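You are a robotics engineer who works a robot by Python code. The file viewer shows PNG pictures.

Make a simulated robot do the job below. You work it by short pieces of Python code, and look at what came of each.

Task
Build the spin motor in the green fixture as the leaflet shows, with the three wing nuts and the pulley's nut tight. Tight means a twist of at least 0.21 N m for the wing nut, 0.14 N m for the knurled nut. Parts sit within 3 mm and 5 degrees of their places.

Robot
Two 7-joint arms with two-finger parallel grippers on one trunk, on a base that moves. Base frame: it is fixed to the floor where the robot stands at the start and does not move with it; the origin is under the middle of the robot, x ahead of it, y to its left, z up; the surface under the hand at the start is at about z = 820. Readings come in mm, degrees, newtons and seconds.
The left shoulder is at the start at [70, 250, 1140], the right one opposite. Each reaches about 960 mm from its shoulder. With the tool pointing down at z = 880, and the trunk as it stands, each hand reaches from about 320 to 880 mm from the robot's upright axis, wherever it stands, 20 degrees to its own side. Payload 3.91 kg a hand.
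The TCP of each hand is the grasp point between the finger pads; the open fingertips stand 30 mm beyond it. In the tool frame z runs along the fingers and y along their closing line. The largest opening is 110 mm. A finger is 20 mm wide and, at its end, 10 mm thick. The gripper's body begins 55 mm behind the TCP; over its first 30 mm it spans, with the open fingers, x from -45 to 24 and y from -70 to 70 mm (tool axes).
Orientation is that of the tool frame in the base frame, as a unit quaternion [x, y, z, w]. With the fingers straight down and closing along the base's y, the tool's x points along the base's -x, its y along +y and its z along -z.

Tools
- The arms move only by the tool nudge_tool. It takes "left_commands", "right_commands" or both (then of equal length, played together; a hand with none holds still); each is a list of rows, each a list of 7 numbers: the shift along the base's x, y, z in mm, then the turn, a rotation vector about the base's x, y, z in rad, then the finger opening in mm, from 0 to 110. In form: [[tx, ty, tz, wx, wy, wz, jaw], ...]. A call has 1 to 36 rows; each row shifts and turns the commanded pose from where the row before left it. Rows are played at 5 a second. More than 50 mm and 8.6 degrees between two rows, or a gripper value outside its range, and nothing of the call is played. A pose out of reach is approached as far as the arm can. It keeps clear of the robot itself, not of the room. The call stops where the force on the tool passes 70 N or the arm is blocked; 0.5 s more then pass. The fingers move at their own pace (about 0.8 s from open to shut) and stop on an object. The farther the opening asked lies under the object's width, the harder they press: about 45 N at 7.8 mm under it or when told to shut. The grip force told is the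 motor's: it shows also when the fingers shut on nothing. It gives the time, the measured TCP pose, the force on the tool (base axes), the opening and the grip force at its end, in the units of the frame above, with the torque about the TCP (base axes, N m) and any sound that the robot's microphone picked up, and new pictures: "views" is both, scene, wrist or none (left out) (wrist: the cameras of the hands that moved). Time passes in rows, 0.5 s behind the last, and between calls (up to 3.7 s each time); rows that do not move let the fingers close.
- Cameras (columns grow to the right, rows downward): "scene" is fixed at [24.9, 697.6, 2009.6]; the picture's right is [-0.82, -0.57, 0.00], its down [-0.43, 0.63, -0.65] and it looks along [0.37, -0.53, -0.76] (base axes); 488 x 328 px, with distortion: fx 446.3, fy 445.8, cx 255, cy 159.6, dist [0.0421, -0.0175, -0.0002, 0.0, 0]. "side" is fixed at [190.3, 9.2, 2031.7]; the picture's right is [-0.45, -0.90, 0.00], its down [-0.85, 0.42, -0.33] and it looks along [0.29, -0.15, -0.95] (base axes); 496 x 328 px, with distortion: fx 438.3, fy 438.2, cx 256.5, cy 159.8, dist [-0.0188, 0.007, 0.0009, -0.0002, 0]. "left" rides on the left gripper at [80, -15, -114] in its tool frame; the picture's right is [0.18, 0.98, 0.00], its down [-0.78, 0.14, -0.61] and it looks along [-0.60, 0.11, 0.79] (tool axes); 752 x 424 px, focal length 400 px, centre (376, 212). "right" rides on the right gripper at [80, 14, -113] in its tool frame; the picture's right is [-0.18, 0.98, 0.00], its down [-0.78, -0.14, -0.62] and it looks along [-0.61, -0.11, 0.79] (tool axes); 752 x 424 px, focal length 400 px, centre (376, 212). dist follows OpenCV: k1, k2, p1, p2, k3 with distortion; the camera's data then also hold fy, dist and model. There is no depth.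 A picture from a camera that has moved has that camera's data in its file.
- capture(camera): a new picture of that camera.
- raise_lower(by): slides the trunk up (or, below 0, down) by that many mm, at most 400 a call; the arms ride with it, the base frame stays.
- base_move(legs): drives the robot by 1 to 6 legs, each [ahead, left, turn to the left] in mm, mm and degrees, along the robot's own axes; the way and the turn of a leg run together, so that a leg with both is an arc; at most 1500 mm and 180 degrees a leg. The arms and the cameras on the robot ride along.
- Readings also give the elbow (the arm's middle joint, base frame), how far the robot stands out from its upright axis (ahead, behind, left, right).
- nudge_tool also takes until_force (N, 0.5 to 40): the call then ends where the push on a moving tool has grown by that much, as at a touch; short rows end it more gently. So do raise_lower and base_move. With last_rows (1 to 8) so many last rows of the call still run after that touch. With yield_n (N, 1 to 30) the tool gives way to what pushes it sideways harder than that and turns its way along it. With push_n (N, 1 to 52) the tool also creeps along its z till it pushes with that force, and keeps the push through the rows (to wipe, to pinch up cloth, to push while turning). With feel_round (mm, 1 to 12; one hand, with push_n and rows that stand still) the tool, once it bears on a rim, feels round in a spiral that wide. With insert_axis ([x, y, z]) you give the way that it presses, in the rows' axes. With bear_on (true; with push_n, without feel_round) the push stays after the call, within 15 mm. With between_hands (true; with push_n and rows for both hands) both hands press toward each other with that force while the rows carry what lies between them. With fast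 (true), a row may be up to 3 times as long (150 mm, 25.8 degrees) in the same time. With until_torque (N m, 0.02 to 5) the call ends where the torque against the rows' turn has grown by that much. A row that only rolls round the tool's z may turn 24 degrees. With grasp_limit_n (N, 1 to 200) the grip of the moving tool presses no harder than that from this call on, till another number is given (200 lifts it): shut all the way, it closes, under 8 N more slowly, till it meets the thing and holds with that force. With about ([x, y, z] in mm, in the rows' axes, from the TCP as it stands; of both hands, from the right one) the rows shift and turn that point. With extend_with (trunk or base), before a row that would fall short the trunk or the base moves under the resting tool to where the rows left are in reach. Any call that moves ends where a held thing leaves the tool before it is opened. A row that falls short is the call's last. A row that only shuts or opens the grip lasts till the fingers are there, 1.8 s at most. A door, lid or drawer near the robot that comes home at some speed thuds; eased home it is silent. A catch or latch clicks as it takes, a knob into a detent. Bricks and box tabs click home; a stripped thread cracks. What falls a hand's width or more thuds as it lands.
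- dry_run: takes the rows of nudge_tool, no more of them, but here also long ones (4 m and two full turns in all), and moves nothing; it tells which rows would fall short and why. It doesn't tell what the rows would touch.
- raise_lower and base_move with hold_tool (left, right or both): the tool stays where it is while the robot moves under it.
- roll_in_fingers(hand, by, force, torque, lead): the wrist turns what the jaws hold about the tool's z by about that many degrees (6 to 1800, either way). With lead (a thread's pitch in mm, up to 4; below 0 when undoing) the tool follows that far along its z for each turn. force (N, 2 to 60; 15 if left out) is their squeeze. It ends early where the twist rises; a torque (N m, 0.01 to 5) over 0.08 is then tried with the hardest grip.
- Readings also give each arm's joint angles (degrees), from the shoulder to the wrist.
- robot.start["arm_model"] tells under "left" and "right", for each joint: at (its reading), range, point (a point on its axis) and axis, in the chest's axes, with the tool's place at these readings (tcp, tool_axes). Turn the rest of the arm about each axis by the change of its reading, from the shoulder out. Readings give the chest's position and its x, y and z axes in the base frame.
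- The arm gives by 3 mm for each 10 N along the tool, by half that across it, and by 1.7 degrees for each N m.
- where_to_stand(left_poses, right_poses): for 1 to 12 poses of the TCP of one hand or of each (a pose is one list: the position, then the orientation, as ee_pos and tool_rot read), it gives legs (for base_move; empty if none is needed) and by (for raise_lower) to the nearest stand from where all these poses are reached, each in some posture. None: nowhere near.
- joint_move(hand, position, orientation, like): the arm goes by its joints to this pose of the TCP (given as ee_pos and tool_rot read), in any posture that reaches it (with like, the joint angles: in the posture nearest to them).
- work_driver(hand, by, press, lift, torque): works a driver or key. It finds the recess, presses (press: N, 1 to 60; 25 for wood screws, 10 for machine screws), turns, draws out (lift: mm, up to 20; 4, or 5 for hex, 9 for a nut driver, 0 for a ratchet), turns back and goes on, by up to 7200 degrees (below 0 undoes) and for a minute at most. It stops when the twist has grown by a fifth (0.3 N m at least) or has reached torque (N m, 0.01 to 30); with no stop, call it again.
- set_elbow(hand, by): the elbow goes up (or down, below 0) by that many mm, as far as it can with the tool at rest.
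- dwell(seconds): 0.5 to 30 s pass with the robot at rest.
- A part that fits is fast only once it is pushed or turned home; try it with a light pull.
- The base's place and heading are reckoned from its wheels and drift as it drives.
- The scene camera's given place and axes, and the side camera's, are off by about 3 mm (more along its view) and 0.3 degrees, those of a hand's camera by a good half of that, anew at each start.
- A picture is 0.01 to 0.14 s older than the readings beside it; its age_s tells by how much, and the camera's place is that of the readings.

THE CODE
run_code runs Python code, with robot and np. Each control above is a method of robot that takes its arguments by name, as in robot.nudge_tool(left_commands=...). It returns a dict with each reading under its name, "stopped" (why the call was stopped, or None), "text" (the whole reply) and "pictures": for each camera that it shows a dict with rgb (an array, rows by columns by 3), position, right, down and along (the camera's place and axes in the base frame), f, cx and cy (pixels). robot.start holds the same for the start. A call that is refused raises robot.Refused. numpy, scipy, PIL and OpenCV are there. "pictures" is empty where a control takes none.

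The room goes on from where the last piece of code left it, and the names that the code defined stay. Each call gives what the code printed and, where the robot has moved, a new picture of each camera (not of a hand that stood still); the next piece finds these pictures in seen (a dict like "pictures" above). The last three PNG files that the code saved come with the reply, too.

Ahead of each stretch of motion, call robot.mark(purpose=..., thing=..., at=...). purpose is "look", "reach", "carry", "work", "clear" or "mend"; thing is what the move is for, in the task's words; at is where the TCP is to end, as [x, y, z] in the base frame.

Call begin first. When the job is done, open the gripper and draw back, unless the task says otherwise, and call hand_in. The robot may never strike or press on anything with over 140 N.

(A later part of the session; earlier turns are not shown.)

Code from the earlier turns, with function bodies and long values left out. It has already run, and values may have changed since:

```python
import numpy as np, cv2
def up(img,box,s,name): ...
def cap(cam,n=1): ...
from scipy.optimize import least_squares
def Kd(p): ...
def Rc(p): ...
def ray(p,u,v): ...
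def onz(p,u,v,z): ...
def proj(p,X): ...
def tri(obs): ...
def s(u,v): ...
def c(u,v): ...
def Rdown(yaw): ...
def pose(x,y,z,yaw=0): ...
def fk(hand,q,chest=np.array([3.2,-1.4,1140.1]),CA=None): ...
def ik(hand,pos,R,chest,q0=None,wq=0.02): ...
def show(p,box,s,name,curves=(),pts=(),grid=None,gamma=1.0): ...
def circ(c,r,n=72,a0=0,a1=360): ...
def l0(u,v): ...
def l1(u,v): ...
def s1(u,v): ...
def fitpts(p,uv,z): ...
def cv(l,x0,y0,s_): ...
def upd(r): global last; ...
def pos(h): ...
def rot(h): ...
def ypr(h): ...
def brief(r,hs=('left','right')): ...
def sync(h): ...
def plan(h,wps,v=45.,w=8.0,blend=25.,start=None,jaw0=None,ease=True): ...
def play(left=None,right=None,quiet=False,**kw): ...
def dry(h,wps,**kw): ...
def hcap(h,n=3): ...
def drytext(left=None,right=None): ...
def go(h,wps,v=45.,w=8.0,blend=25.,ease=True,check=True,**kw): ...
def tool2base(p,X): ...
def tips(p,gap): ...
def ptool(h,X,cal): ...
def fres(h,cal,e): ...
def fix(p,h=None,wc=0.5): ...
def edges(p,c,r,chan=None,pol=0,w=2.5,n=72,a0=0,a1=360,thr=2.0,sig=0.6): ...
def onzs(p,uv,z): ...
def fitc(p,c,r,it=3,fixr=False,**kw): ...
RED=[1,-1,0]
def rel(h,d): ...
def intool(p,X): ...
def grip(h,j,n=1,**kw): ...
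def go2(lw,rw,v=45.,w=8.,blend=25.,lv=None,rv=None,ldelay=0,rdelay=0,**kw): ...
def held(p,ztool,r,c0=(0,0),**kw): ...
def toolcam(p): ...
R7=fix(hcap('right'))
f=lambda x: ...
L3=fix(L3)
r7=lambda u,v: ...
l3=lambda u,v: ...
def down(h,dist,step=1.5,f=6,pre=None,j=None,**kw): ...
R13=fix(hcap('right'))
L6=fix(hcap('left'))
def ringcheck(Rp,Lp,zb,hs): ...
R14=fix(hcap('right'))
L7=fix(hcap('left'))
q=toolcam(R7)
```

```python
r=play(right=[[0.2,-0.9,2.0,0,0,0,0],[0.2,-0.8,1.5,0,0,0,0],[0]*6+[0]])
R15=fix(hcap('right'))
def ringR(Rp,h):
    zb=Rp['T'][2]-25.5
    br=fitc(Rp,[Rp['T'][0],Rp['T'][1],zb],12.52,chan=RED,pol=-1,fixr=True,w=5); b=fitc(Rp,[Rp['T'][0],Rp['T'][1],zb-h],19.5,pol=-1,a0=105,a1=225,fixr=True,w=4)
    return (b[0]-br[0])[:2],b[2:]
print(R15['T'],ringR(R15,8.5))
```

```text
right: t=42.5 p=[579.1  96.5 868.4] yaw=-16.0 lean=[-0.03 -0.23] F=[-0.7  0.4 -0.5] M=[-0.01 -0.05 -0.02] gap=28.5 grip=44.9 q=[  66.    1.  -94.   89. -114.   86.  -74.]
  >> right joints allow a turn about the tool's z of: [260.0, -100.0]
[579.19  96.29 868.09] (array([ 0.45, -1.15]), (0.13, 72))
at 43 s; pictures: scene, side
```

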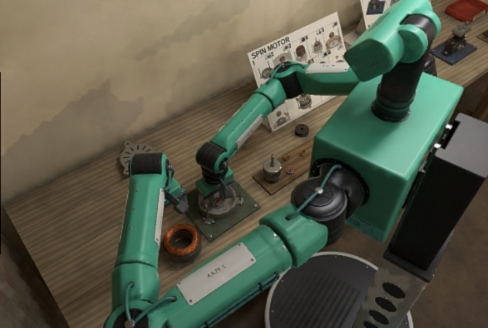

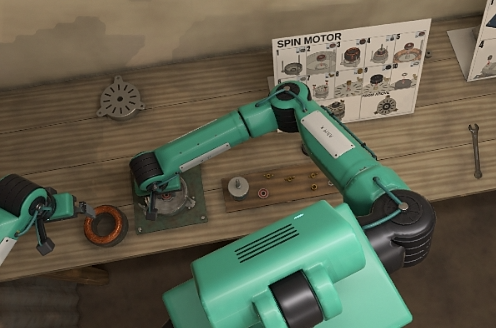

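```python
r=play(right=[[0.5,-1.3,0,0,0,0,0],[0]*6+[0]])
R15=fix(hcap('right')); print(R15['T'],ringR(R15,8.7))
r=play(right=[[0]*6+[0]]*8,push_n=45)
R16=fix(hcap('right')); L7=fix(hcap('left')); print(R16['T'])
print(held(R16,25.5,12.5,chan=RED,pol=-1,w=5))
ringcheck(R16,L7,R16['T'][2]-25.5,(4,5,6,7,8))
show(R16,(280,70,480,210),7,'a.png',grid=10,gamma=.7)
show(L7,(70,35,160,105),14,'b.png',grid=10,gamma=.7)
```

```text
right: t=43.0 p=[580.3  95.2 869.2] yaw=-16.0 lean=[-0.03 -0.23] F=[-0.8  0.5 -0.1] M=[ 0.04  0.   -0.01] gap=28.5 grip=44.6 q=[  66.    1.  -94.   89. -114.   86.  -74.]
  >> right joints allow a turn about the tool's z of: [260.0, -100.0]
[580.2   95.33 869.12] (array([-1.01,  0.36]), (0.1, 72))
right: t=44.8 p=[579.9  95.4 867.1] yaw=-16.0 lean=[ 0.23 -0.03] F=[-1.1 -6.2 42.9] M=[-0.13  0.06 -0.02] gap=28.5 grip=45.4 q=[  66.    1.  -94.   89. -114.   86.  -74.]
  >> left_mean force: [-0.06, -0.06, 0.04] | right_mean force: [-0.64, -5.12, 33.29] | right joints allow a turn about the tool's z of: [250.0, -100.0]
[579.9   95.01 867.54]
(array([ 0.09, -0.19, 25.5 ]), 12.51, 0.08, 72)
4 left [-1.37  2.79] (0.26, 72) right [-2.16  0.83] (0.13, 72)
5 left [-1.15  2.11] (0.25, 72) right [-1.82  0.64] (0.11, 72)
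6 left [-0.92  1.45] (0.25, 72) right [-1.49  0.45] (0.11, 72)
7 left [-0.7   0.79] (0.24, 72) right [-1.16  0.25] (0.11, 72)
8 left [-0.48  0.14] (0.24, 72) right [-0.83  0.02] (0.1, 72)
at 45 s; pictures: scene, side, a.png, b.png
```

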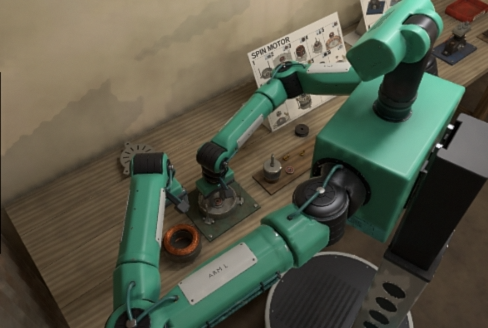

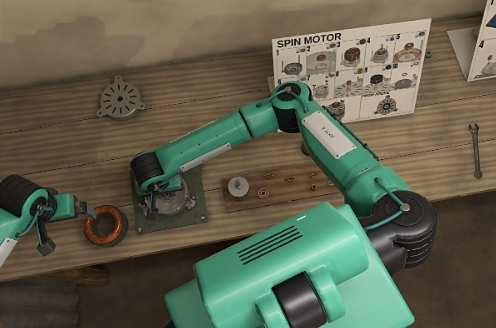

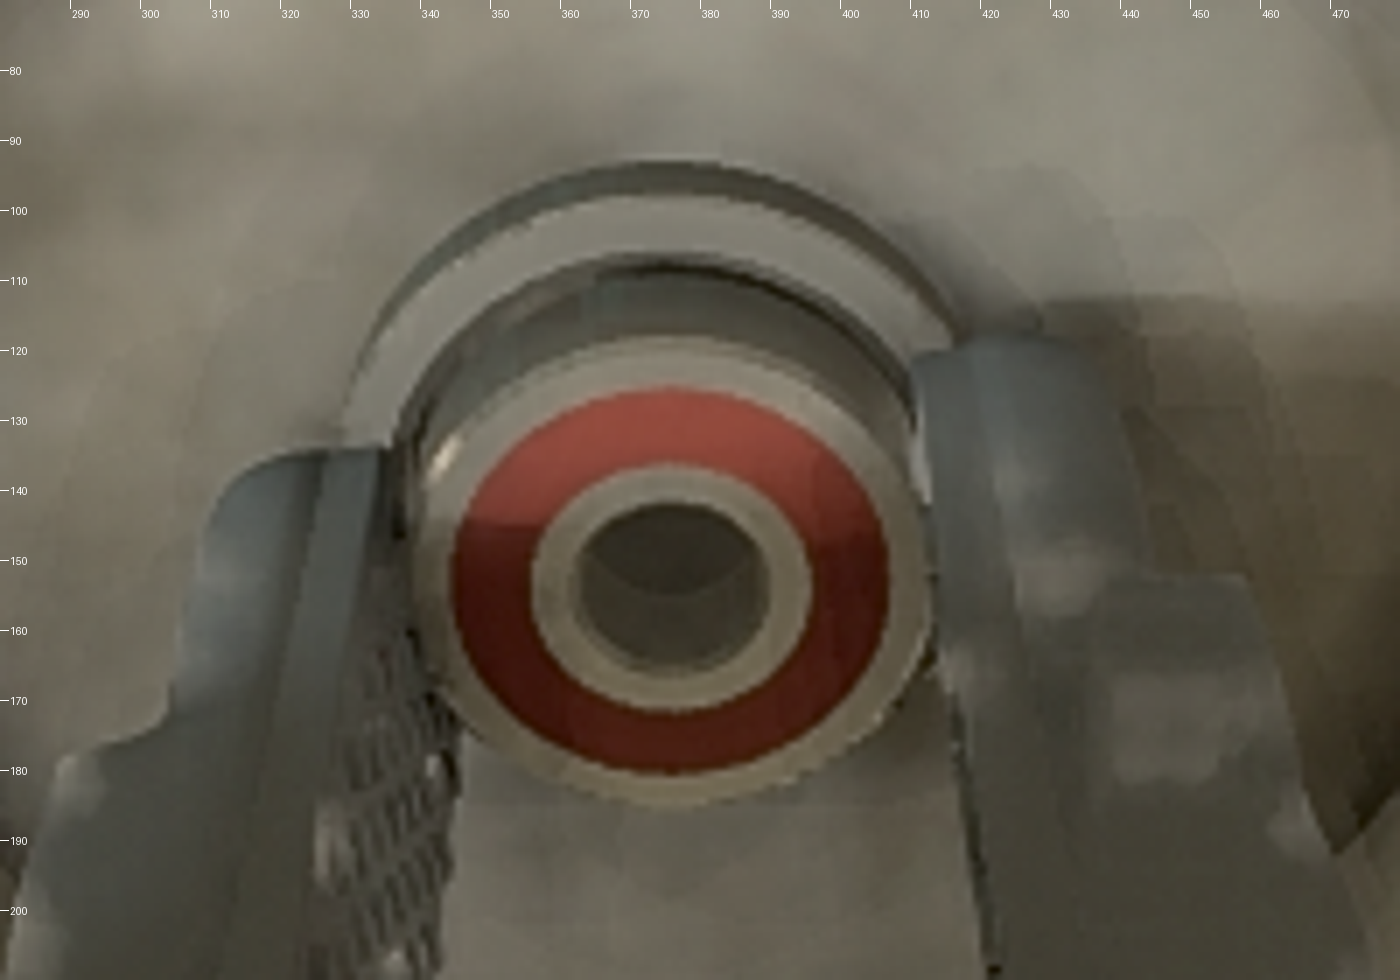

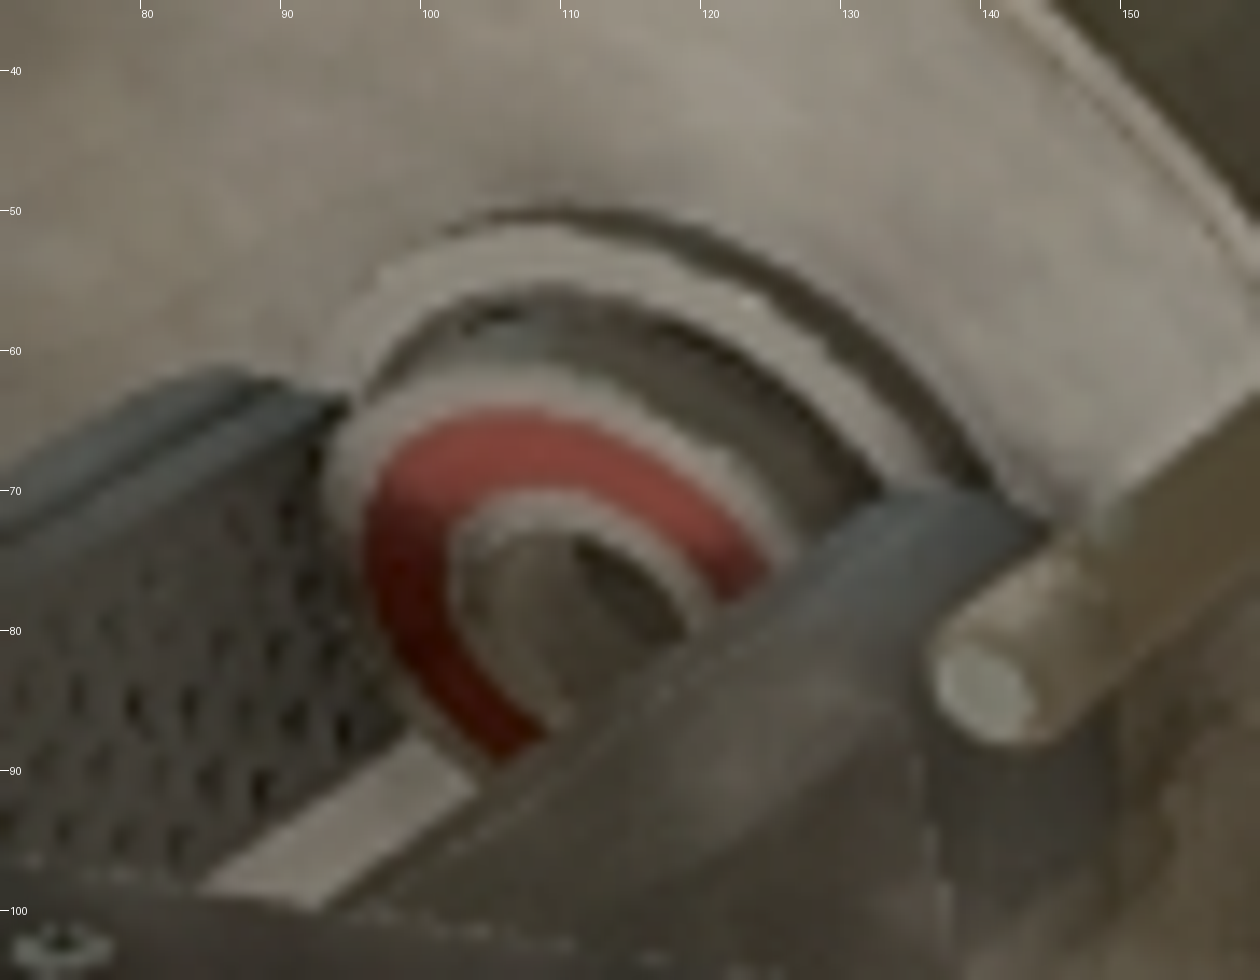

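```python
def fitc2(ps,c,r,kws,it=3,fixr=False):
    """circle (level) from several cameras: returns centre, r"""
    c=np.array(c,float)
    for k in range(it):
        uvs=[edges(p,c,r,**kw) for p,kw in zip(ps,kws)]
        def f(x):
            rr=r if fixr else x[3]
            return np.concatenate([np.linalg.norm(onzs(p,uv,x[2])[:,:2]-x[:2],axis=1)-rr for p,uv in zip(ps,uvs)])
        s_=least_squares(f,np.r_[c,r],loss='soft_l1',f_scale=.15); c=s_.x[:3]; r=r if fixr else s_.x[3]
    return c,round(float(r),2),round(float(np.std(s_.fun)),2)
print('red',fitc2([R16,L7],[579.7,95,842],12.5,[dict(chan=RED,pol=-1,w=3),dict(chan=RED,pol=-1,a0=130,a1=330,w=3)]))
print('ring',fitc2([R16,L7],[579,95,833.6],19.5,[dict(pol=-1,a0=105,a1=225,w=2.5),dict(pol=-1,a0=95,a1=215,w=1.8)]))
print('tip -y',tri([(R16,335.7,134),(L7,94.7,63.8)]), R16['T']+R16['RT'].apply([10,-15,30]))
print('tip +y',R16['T']+R16['RT'].apply([10,15,30]),proj(L7,R16['T']+R16['RT'].apply([[10,15,30],[10,-15,30],[10,18.5,30],[10,25,30]])))
show(L7,(70,35,160,105),14,'b.png',grid=10,gamma=.7,pts=list(R16['T']+R16['RT'].apply([[10,15,30],[10,-15,30],[10,18.5,30],[10,-18.5,30],[-10,-15,30]])))
```

```text
red (array([579.45,  95.07, 843.63]), 12.2, 0.42)
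ring (array([580.52,  94.31, 831.95]), 20.02, 0.57)
tip -y (array([567.71,  82.91, 836.97]), [0.61, 0.61]) [566.26  83.32 837.5 ]
tip +y [574.53 112.16 837.51] [[132.92  67.98]
 [ 93.94  61.38]
 [137.42  68.74]
 [145.75  70.15]]
at 45 s; pictures: b.png
```

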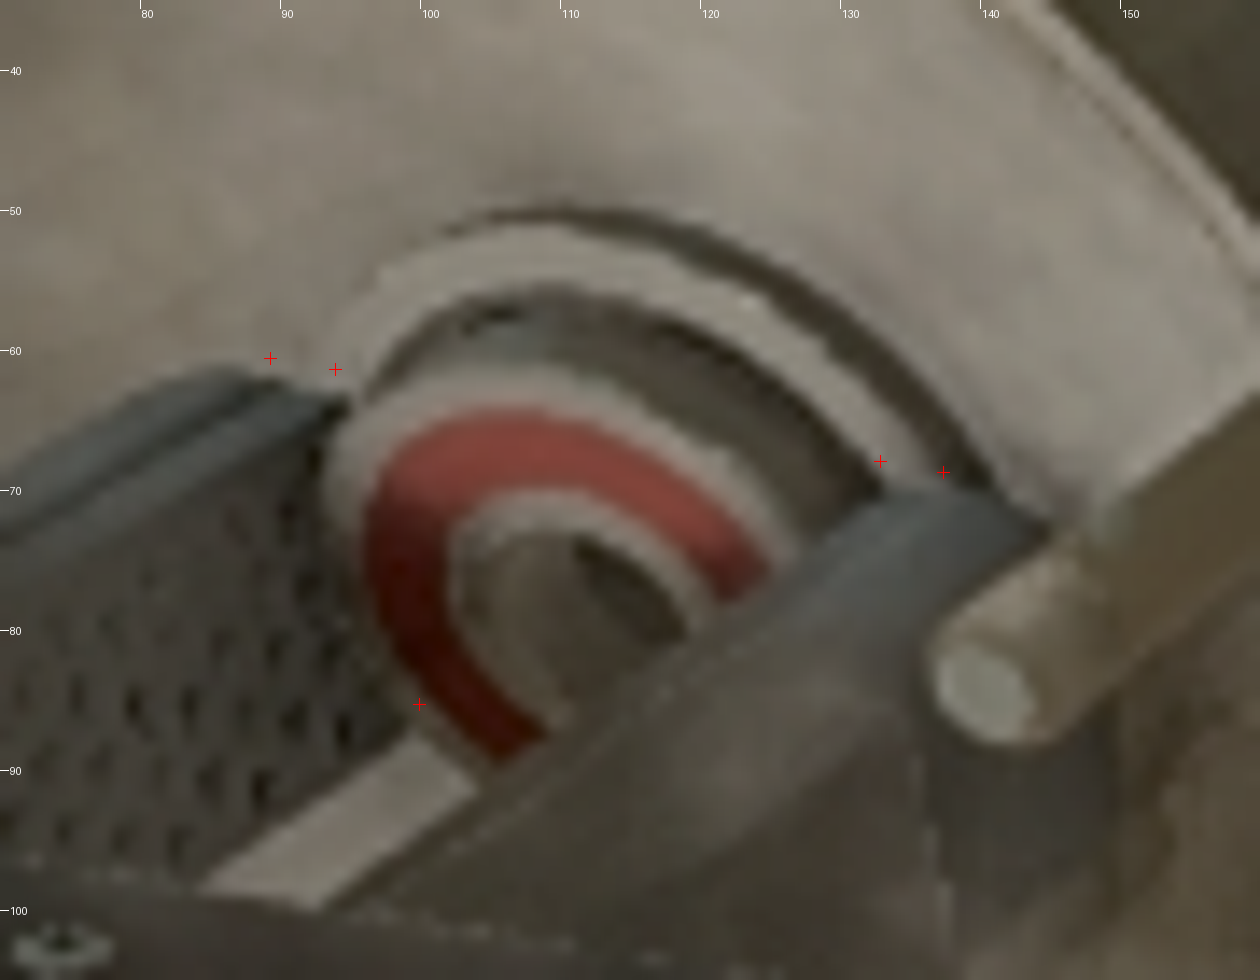

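```python
rows=[[-0.2,-0.35,0,0,0,np.radians(-2.5),0]]*6+[[0]*6+[0]]*3
r=play(right=rows,push_n=48)
R17=fix(hcap('right')); L8=fix(hcap('left')); print(R17['T'])
print(held(R17,25.5,12.5,chan=RED,pol=-1,w=5))
ringcheck(R17,L8,R17['T'][2]-25.5,(4,5,6,7,8))
show(R17,(280,70,480,210),7,'a.png',grid=10,gamma=.7)
show(L8,(70,35,160,105),14,'b.png',grid=10,gamma=.7)
```

```text
right: t=46.8 p=[580.6  95.2 868.2] yaw=-30.3 lean=[ 0.11 -0.03] F=[ 2.6 -4.4 48.1] M=[-0.23  0.27  0.34] gap=28.5 grip=44.9 q=[  64.    1.  -92.   89. -116.   87.  -61.]
  >> left_mean force: [0.09, 0.41, 0.04] | right_mean force: [2.14, -4.65, 47.56] | right joints allow a turn about the tool's z of: [240.0, -110.0]
[581.21  94.46 867.36]
(array([ 0.11, -0.19, 25.5 ]), 12.5, 0.09, 72)
4 left [-2.18  2.86] (0.29, 72) right [-2.38  1.78] (0.19, 71)
5 left [-1.95  2.19] (0.29, 72) right [-2.11  1.48] (0.17, 71)
6 left [-1.72  1.53] (0.29, 72) right [-1.86  1.16] (0.16, 71)
7 left [-1.49  0.88] (0.29, 72) right [-1.59  0.88] (0.16, 71)
8 left [-1.27  0.21] (0.29, 72) right [-1.31  0.6 ] (0.16, 71)
at 47 s; pictures: scene, right, side, a.png, b.png
```

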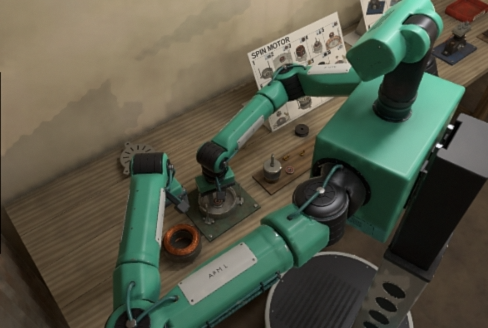

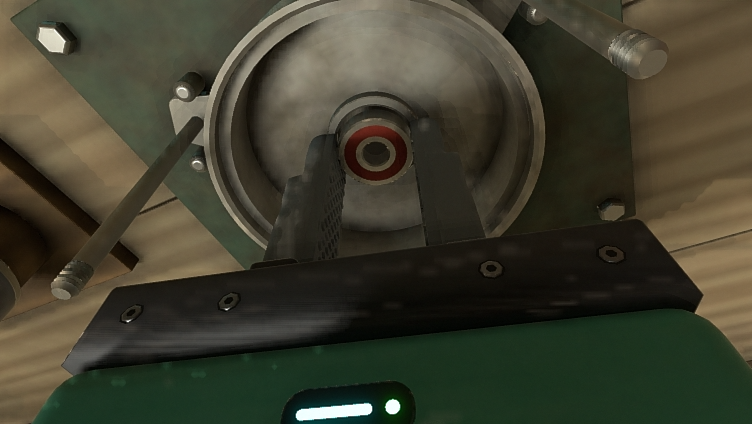

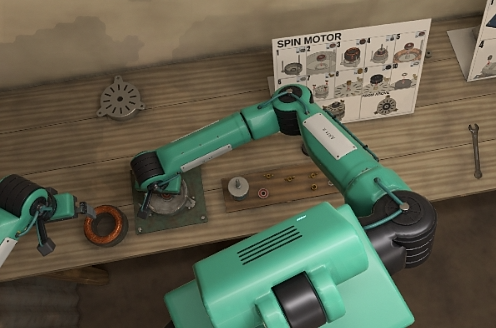

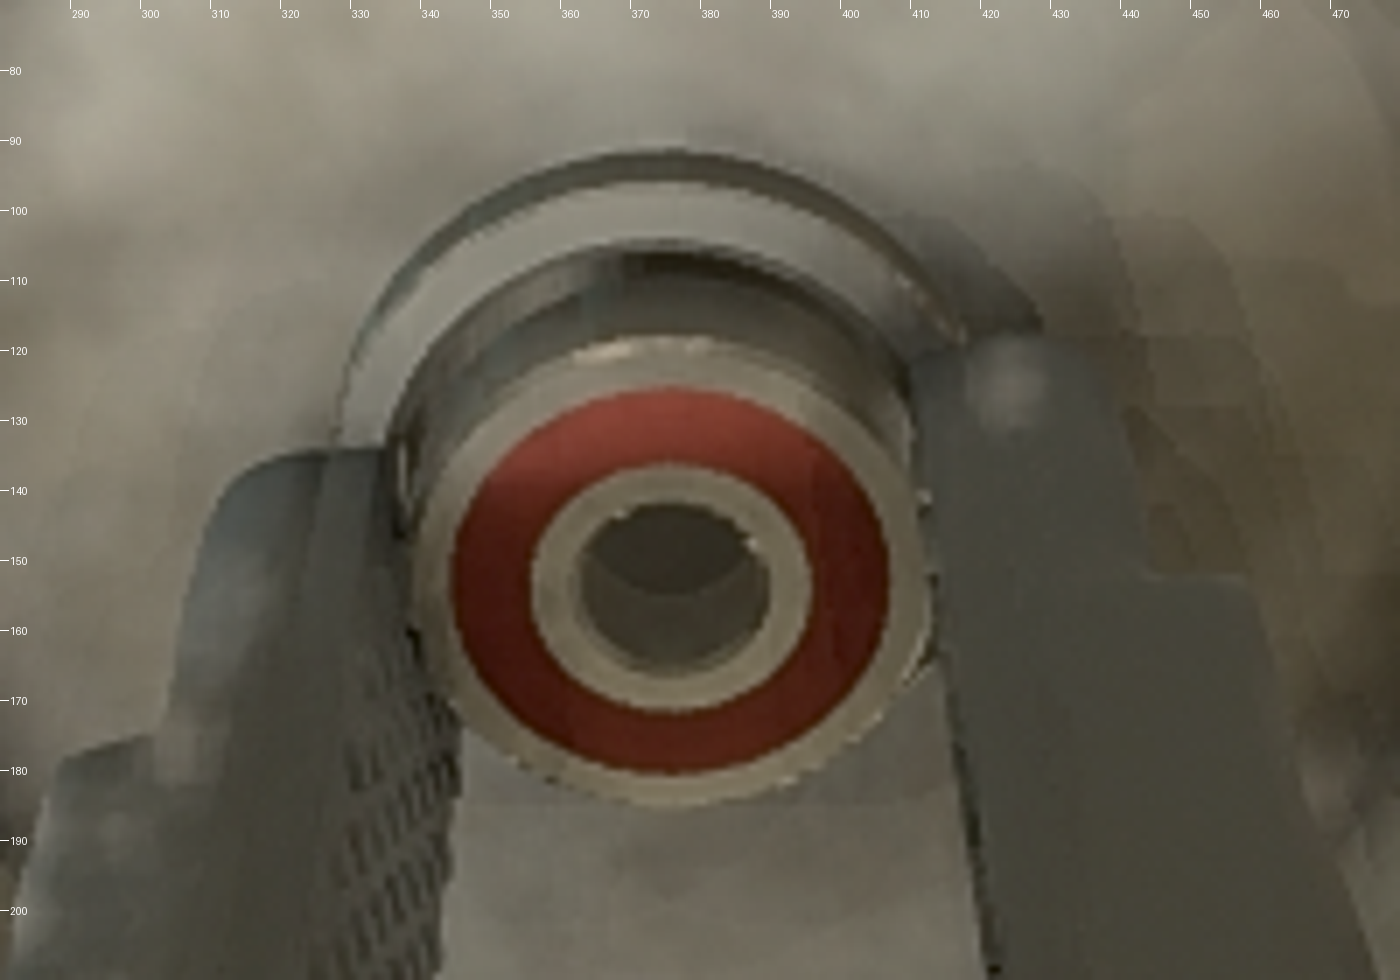

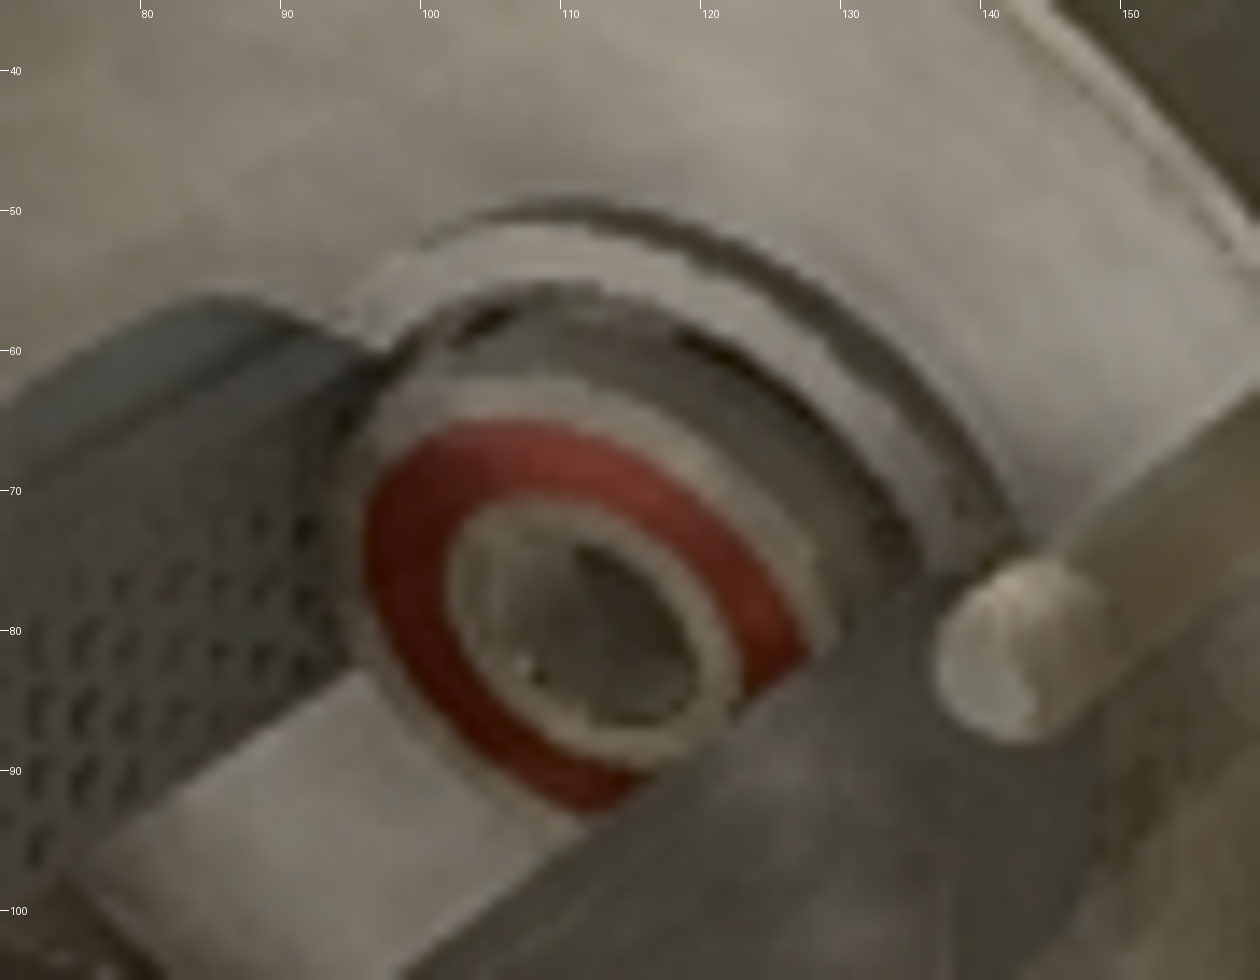

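```python
rows=[[0,0.35,0,0,0,np.radians(2.5),0]]*6+[[0]*6+[0]]*2
r=play(right=rows,push_n=1.5)
R18=fix(hcap('right')); L9=fix(hcap('left')); print(R18['T'])
ringcheck(R18,L9,R18['T'][2]-25.5,(7,8,9,10))
show(R18,(280,70,480,210),7,'a.png',grid=10,gamma=.7)
```

```text
right: t=48.6 p=[578.4  95.8 867.3] yaw=-15.6 lean=[-0.02 -0.11] F=[ 0.  -0.8  1.3] M=[ 0.03  0.   -0.01] gap=28.5 grip=45.2 q=[  66.    1.  -94.   90. -114.   86.  -74.]
  >> left_mean force: [-0.05, 0.22, -0.11] | right_mean force: [0.53, -0.58, 1.96] | right joints allow a turn about the tool's z of: [260.0, -100.0]
[578.66  95.9  867.41]
7 left [0.85 1.1 ] (0.31, 72) right [0.27 0.35] (0.13, 72)
8 left [1.07 0.45] (0.31, 72) right [0.62 0.16] (0.12, 72)
9 left [ 1.29 -0.21] (0.31, 72) right [ 0.96 -0.04] (0.11, 72)
10 left [ 1.49 -0.87] (0.31, 72) right [ 1.3  -0.25] (0.12, 72)
at 49 s; pictures: scene, right, side, a.png
```

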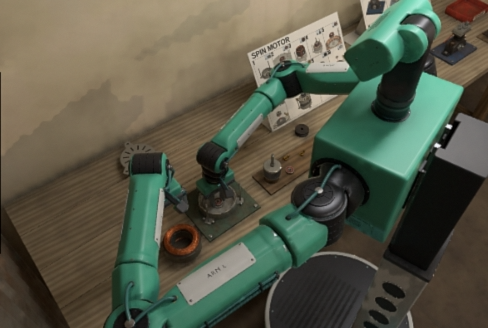

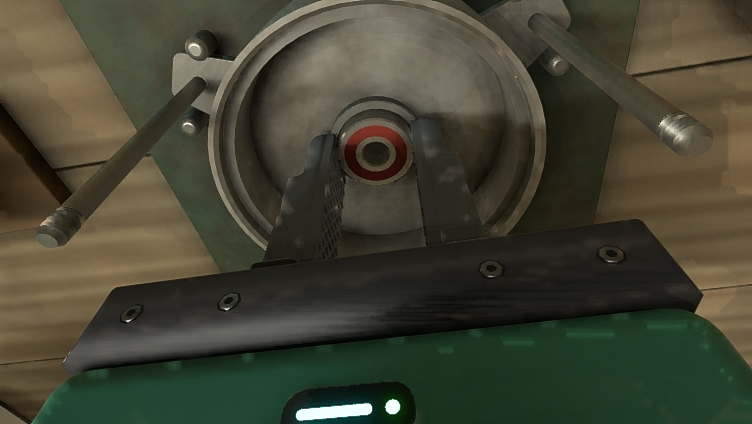

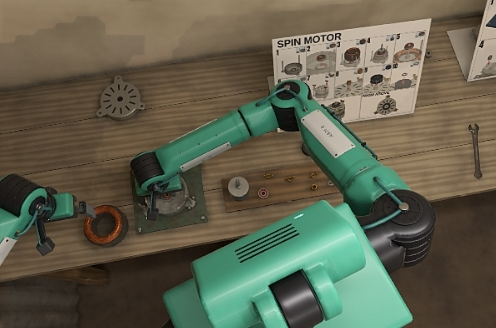

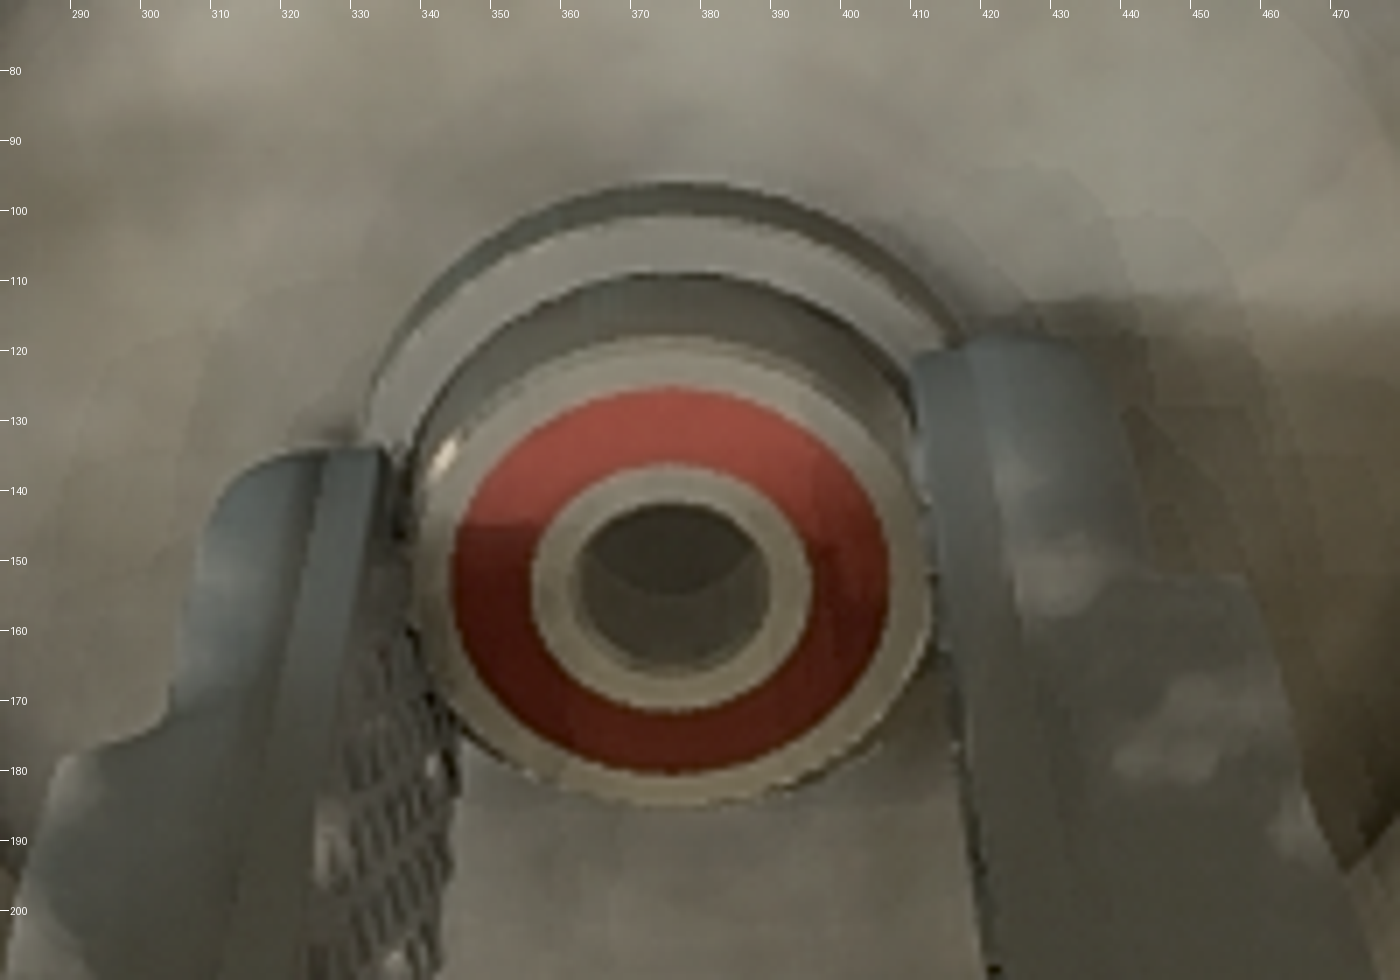

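```python
robot.mark(purpose='mend',thing='first bearing into its seat',at=[579.7,95.8,863])
r=play(right=[[0,0,4,0,0,0,0],[0.5,0,5,0,0,0,0],[0.6,-0.3,2,0,0,0,0],[0,0,-3,0,0,0,0],[0,0,-3,0,0,0,0],[0]*6+[0]])
R19=fix(hcap('right')); L10=fix(hcap('left')); print(R19['T'])
ringcheck(R19,L10,R19['T'][2]-25.5,(12,13,14,15))
```

```text
right: t=50.1 p=[579.3  95.8 872. ] yaw=-15.6 lean=[-0.13 -0.1 ] F=[0.2 0.  0.4] M=[ 0.    0.01 -0.02] gap=28.5 grip=45.2 q=[  66.    1.  -94.   90. -114.   86.  -74.]
  >> right joints allow a turn about the tool's z of: [260.0, -100.0]
[579.68  95.27 871.79]
12 left [-0.34  0.7 ] (0.3, 71) right [-0.65  0.62] (0.13, 72)
13 left [-0.11  0.04] (0.29, 71) right [-0.33  0.45] (0.13, 72)
14 left [ 0.1  -0.62] (0.28, 71) right [-0.02  0.27] (0.12, 72)
15 left [ 0.32 -1.27] (0.27, 71) right [0.31 0.09] (0.12, 72)
at 50 s; pictures: scene, right, side
```

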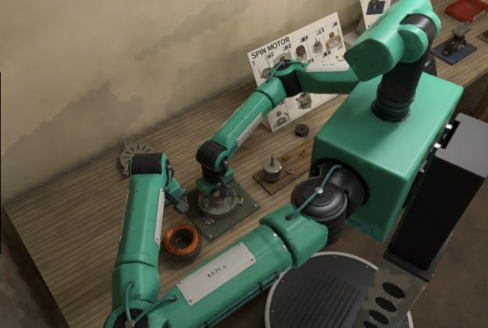

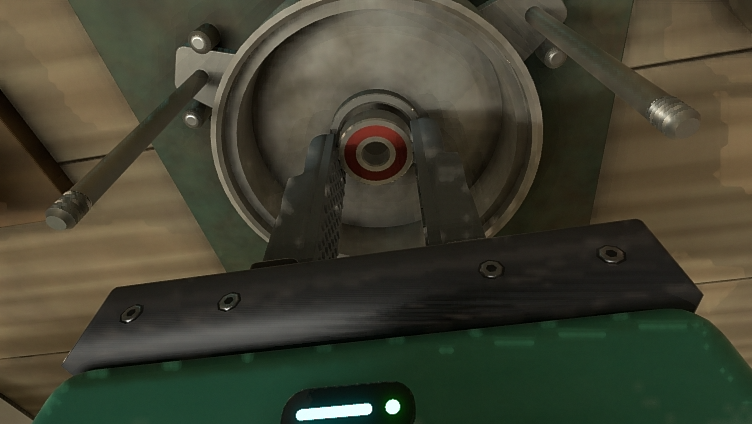

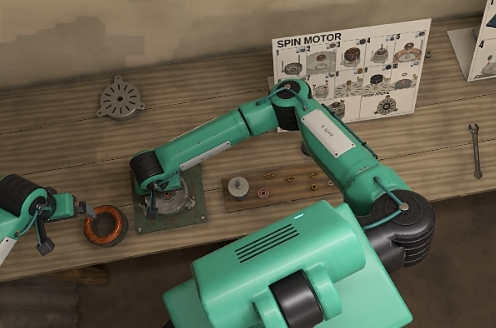

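```python
down('right',10,step=1.0,pre=[-0.2,0.35,-1],f=4)
R20=fix(hcap('right')); L11=fix(hcap('left')); print(R20['T'])
ringcheck(R20,L11,R20['T'][2]-25.5,(5,7,8,9,10))
```

```text
right: t=52.0 p=[578.7  95.4 867.4] yaw=-15.7 lean=[-0.14 -0.21] F=[-0.8  0.   0. ] M=[-0.02  0.    0.01] gap=28.5 grip=44.3 q=[  66.    1.  -94.   89. -114.   85.  -74.]
  >> right joints allow a turn about the tool's z of: [260.0, -100.0] | stopped in row 7 (right hand): the force on the tool changed by as much as was asked; the commanded pose now lies on the row's line, as far along as the tool got
  STOPPED: stopped in row 7 (right hand): the force on the tool changed by as much as was asked; the commanded pose now lies on the row's line, as far along as the tool got
[579.43  95.04 867.64]
5 left [-0.3   2.34] (0.28, 72) right [-1.18  0.45] (0.15, 72)
7 left [0.15 0.98] (0.27, 72) right [-0.5   0.07] (0.14, 72)
8 left [0.36 0.32] (0.28, 72) right [-0.17 -0.14] (0.14, 72)
9 left [ 0.58 -0.35] (0.29, 72) right [ 0.16 -0.36] (0.15, 72)
10 left [ 0.8  -1.02] (0.29, 72) right [ 0.5  -0.57] (0.14, 72)
at 52 s; pictures: scene, right, side
```

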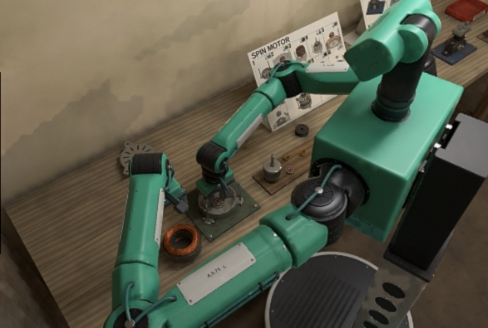

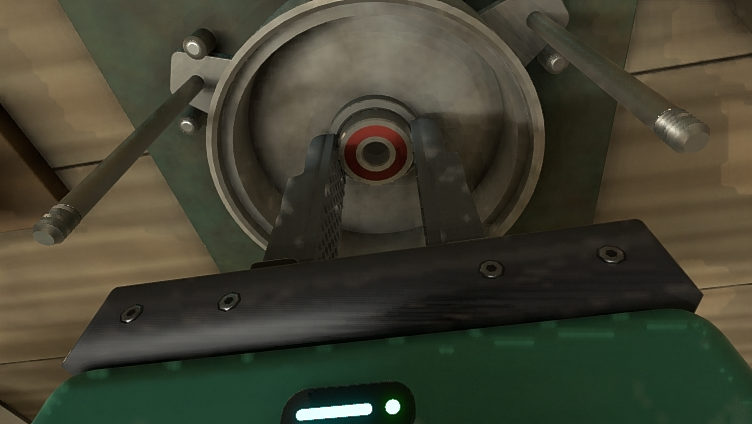

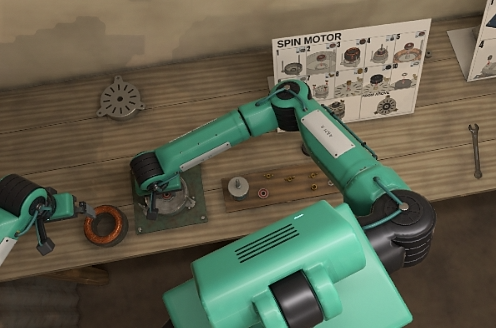

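```python
r=play(right=[[0.3,-0.35,0,0,0,0,0],[0]*6+[0]])
R21=fix(hcap('right')); L12=fix(hcap('left')); ringcheck(R21,L12,R21['T'][2]-25.5,(8,9))
r=play(right=[[0]*6+[28],[0]*6+[32],[0]*6+[36],[0]*6+[36]])
R22=fix(hcap('right')); L13=fix(hcap('left')); print(R22['T'])
for zt in (25.5,30): print(held(R22,zt,12.5,chan=RED,pol=-1,w=6))
show(R22,(280,70,480,210),7,'a.png',grid=10,gamma=.7)
show(L13,(70,35,160,105),14,'b.png',grid=10,gamma=.7)
```

```text
right: t=52.5 p=[581.   95.2 867.7] yaw=-15.7 lean=[-0.13 -0.1 ] F=[0.1 1.1 0.9] M=[0.02 0.01 0.  ] gap=28.5 grip=44.9 q=[  66.    1.  -94.   89. -114.   85.  -74.]
  >> right joints allow a turn about the tool's z of: [260.0, -100.0]
8 left [-0.35  0.48] (0.27, 72) right [-0.7   0.34] (0.1, 72)
9 left [-0.13 -0.18] (0.27, 72) right [-0.37  0.16] (0.09, 72)
right: t=53.9 p=[581.4  94.3 868.6] yaw=-15.7 lean=[-0.14 -0.21] F=[ 0.2 -0.4  0.3] M=[ 0.    0.02 -0.01] gap=36.4 grip=0.0 q=[  66.    1.  -94.   89. -114.   85.  -74.]
  >> left_mean force: [-0.26, 0.04, 0.05] | right_mean force: [-0.1, 0.36, 0.46] | right joints allow a turn about the tool's z of: [260.0, -100.0]
[580.3   94.32 867.96]
(array([ 2.93,  0.87, 25.5 ]), 12.08, 0.08, 72)
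(array([ 0.49,  0.44, 30.  ]), 12.47, 0.08, 72)
at 54 s; pictures: scene, right, side, a.png, b.png
```

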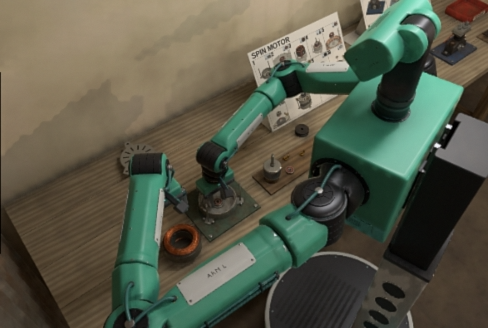

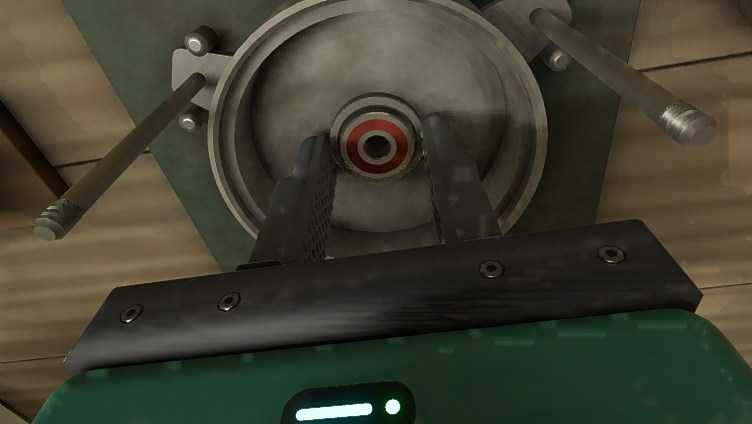

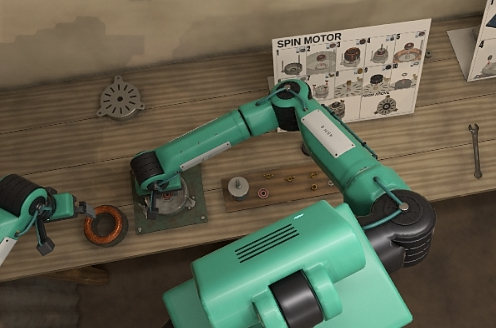

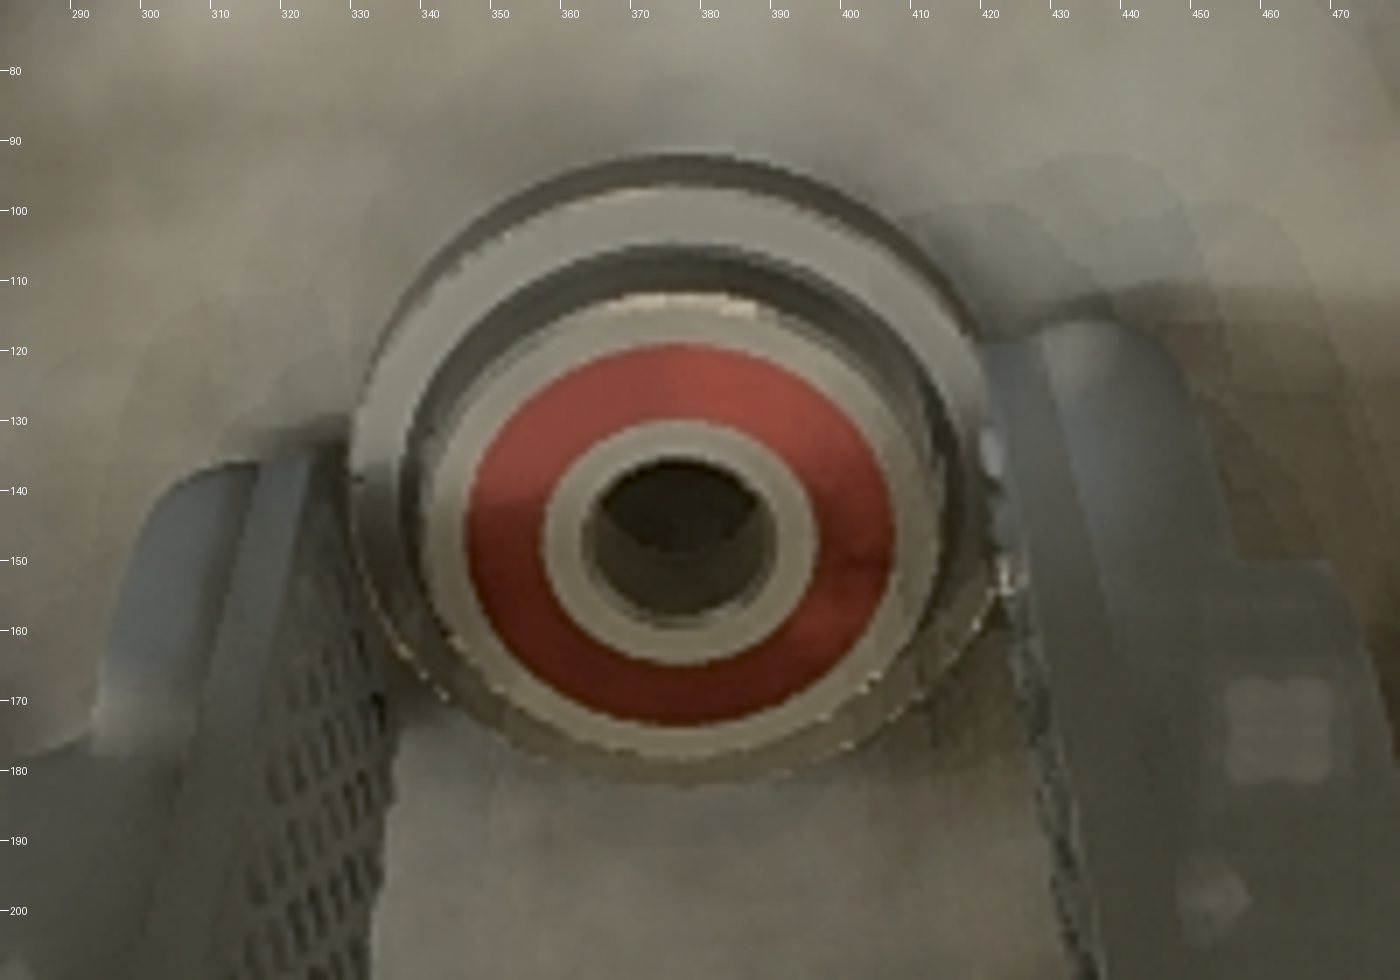

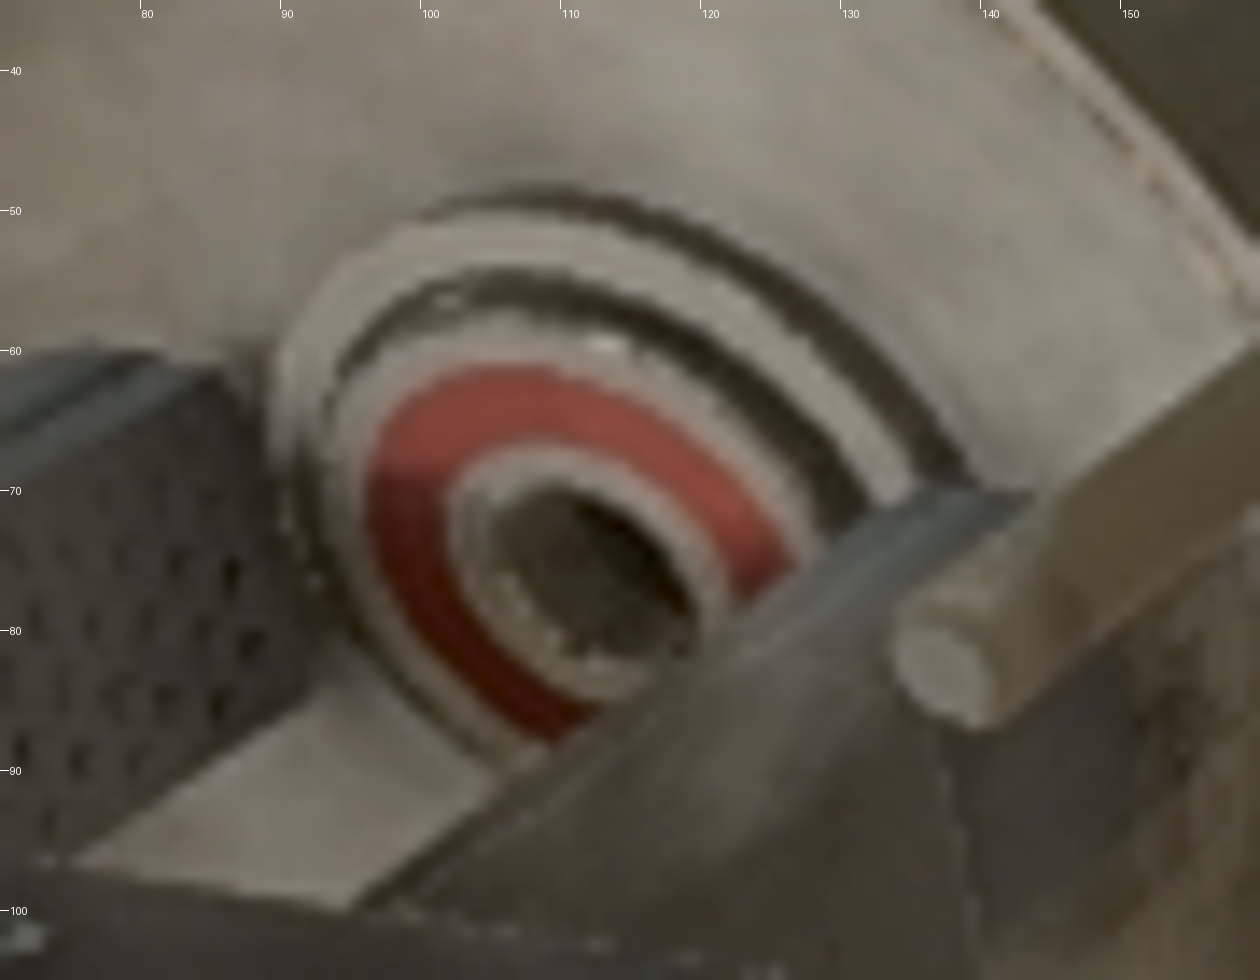

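```python
sync('right')
robot.mark(purpose='work',thing='press the first bearing home',at=[580,95,868])
play(right=[[0,0,5,0,0,0,36],[0,0,4,0,0,0,24],[0,0,0,0,0,0,12]],quiet=True)
down('right',20,step=1.5,f=20)
R23=fix(hcap('right')); L14=fix(hcap('left')); print(R23['T'])
show(R23,(280,70,480,210),7,'a.png',grid=10,gamma=.7)
show(L14,(70,35,160,105),14,'b.png',grid=10,gamma=.7)
```

```text
right: t=57.7 p=[580.7  95.8 871.5] yaw=-15.9 lean=[ 0.11 -0.02] F=[ 0.9 -0.2  2.8] M=[ 0.05 -0.05 -0.03] gap=12.5 grip=0.2 q=[  67.    1.  -94.   90. -114.   85.  -74.]
  >> right joints allow a turn about the tool's z of: [260.0, -100.0] | stopped in row 11 (right hand): the force on the tool changed by as much as was asked; the commanded pose now lies on the row's line, as far along as the tool got
  STOPPED: stopped in row 11 (right hand): the force on the tool changed by as much as was asked; the commanded pose now lies on the row's line, as far along as the tool got
[580.68  95.9  871.12]
at 58 s; pictures: scene, right, side, a.png, b.png
```

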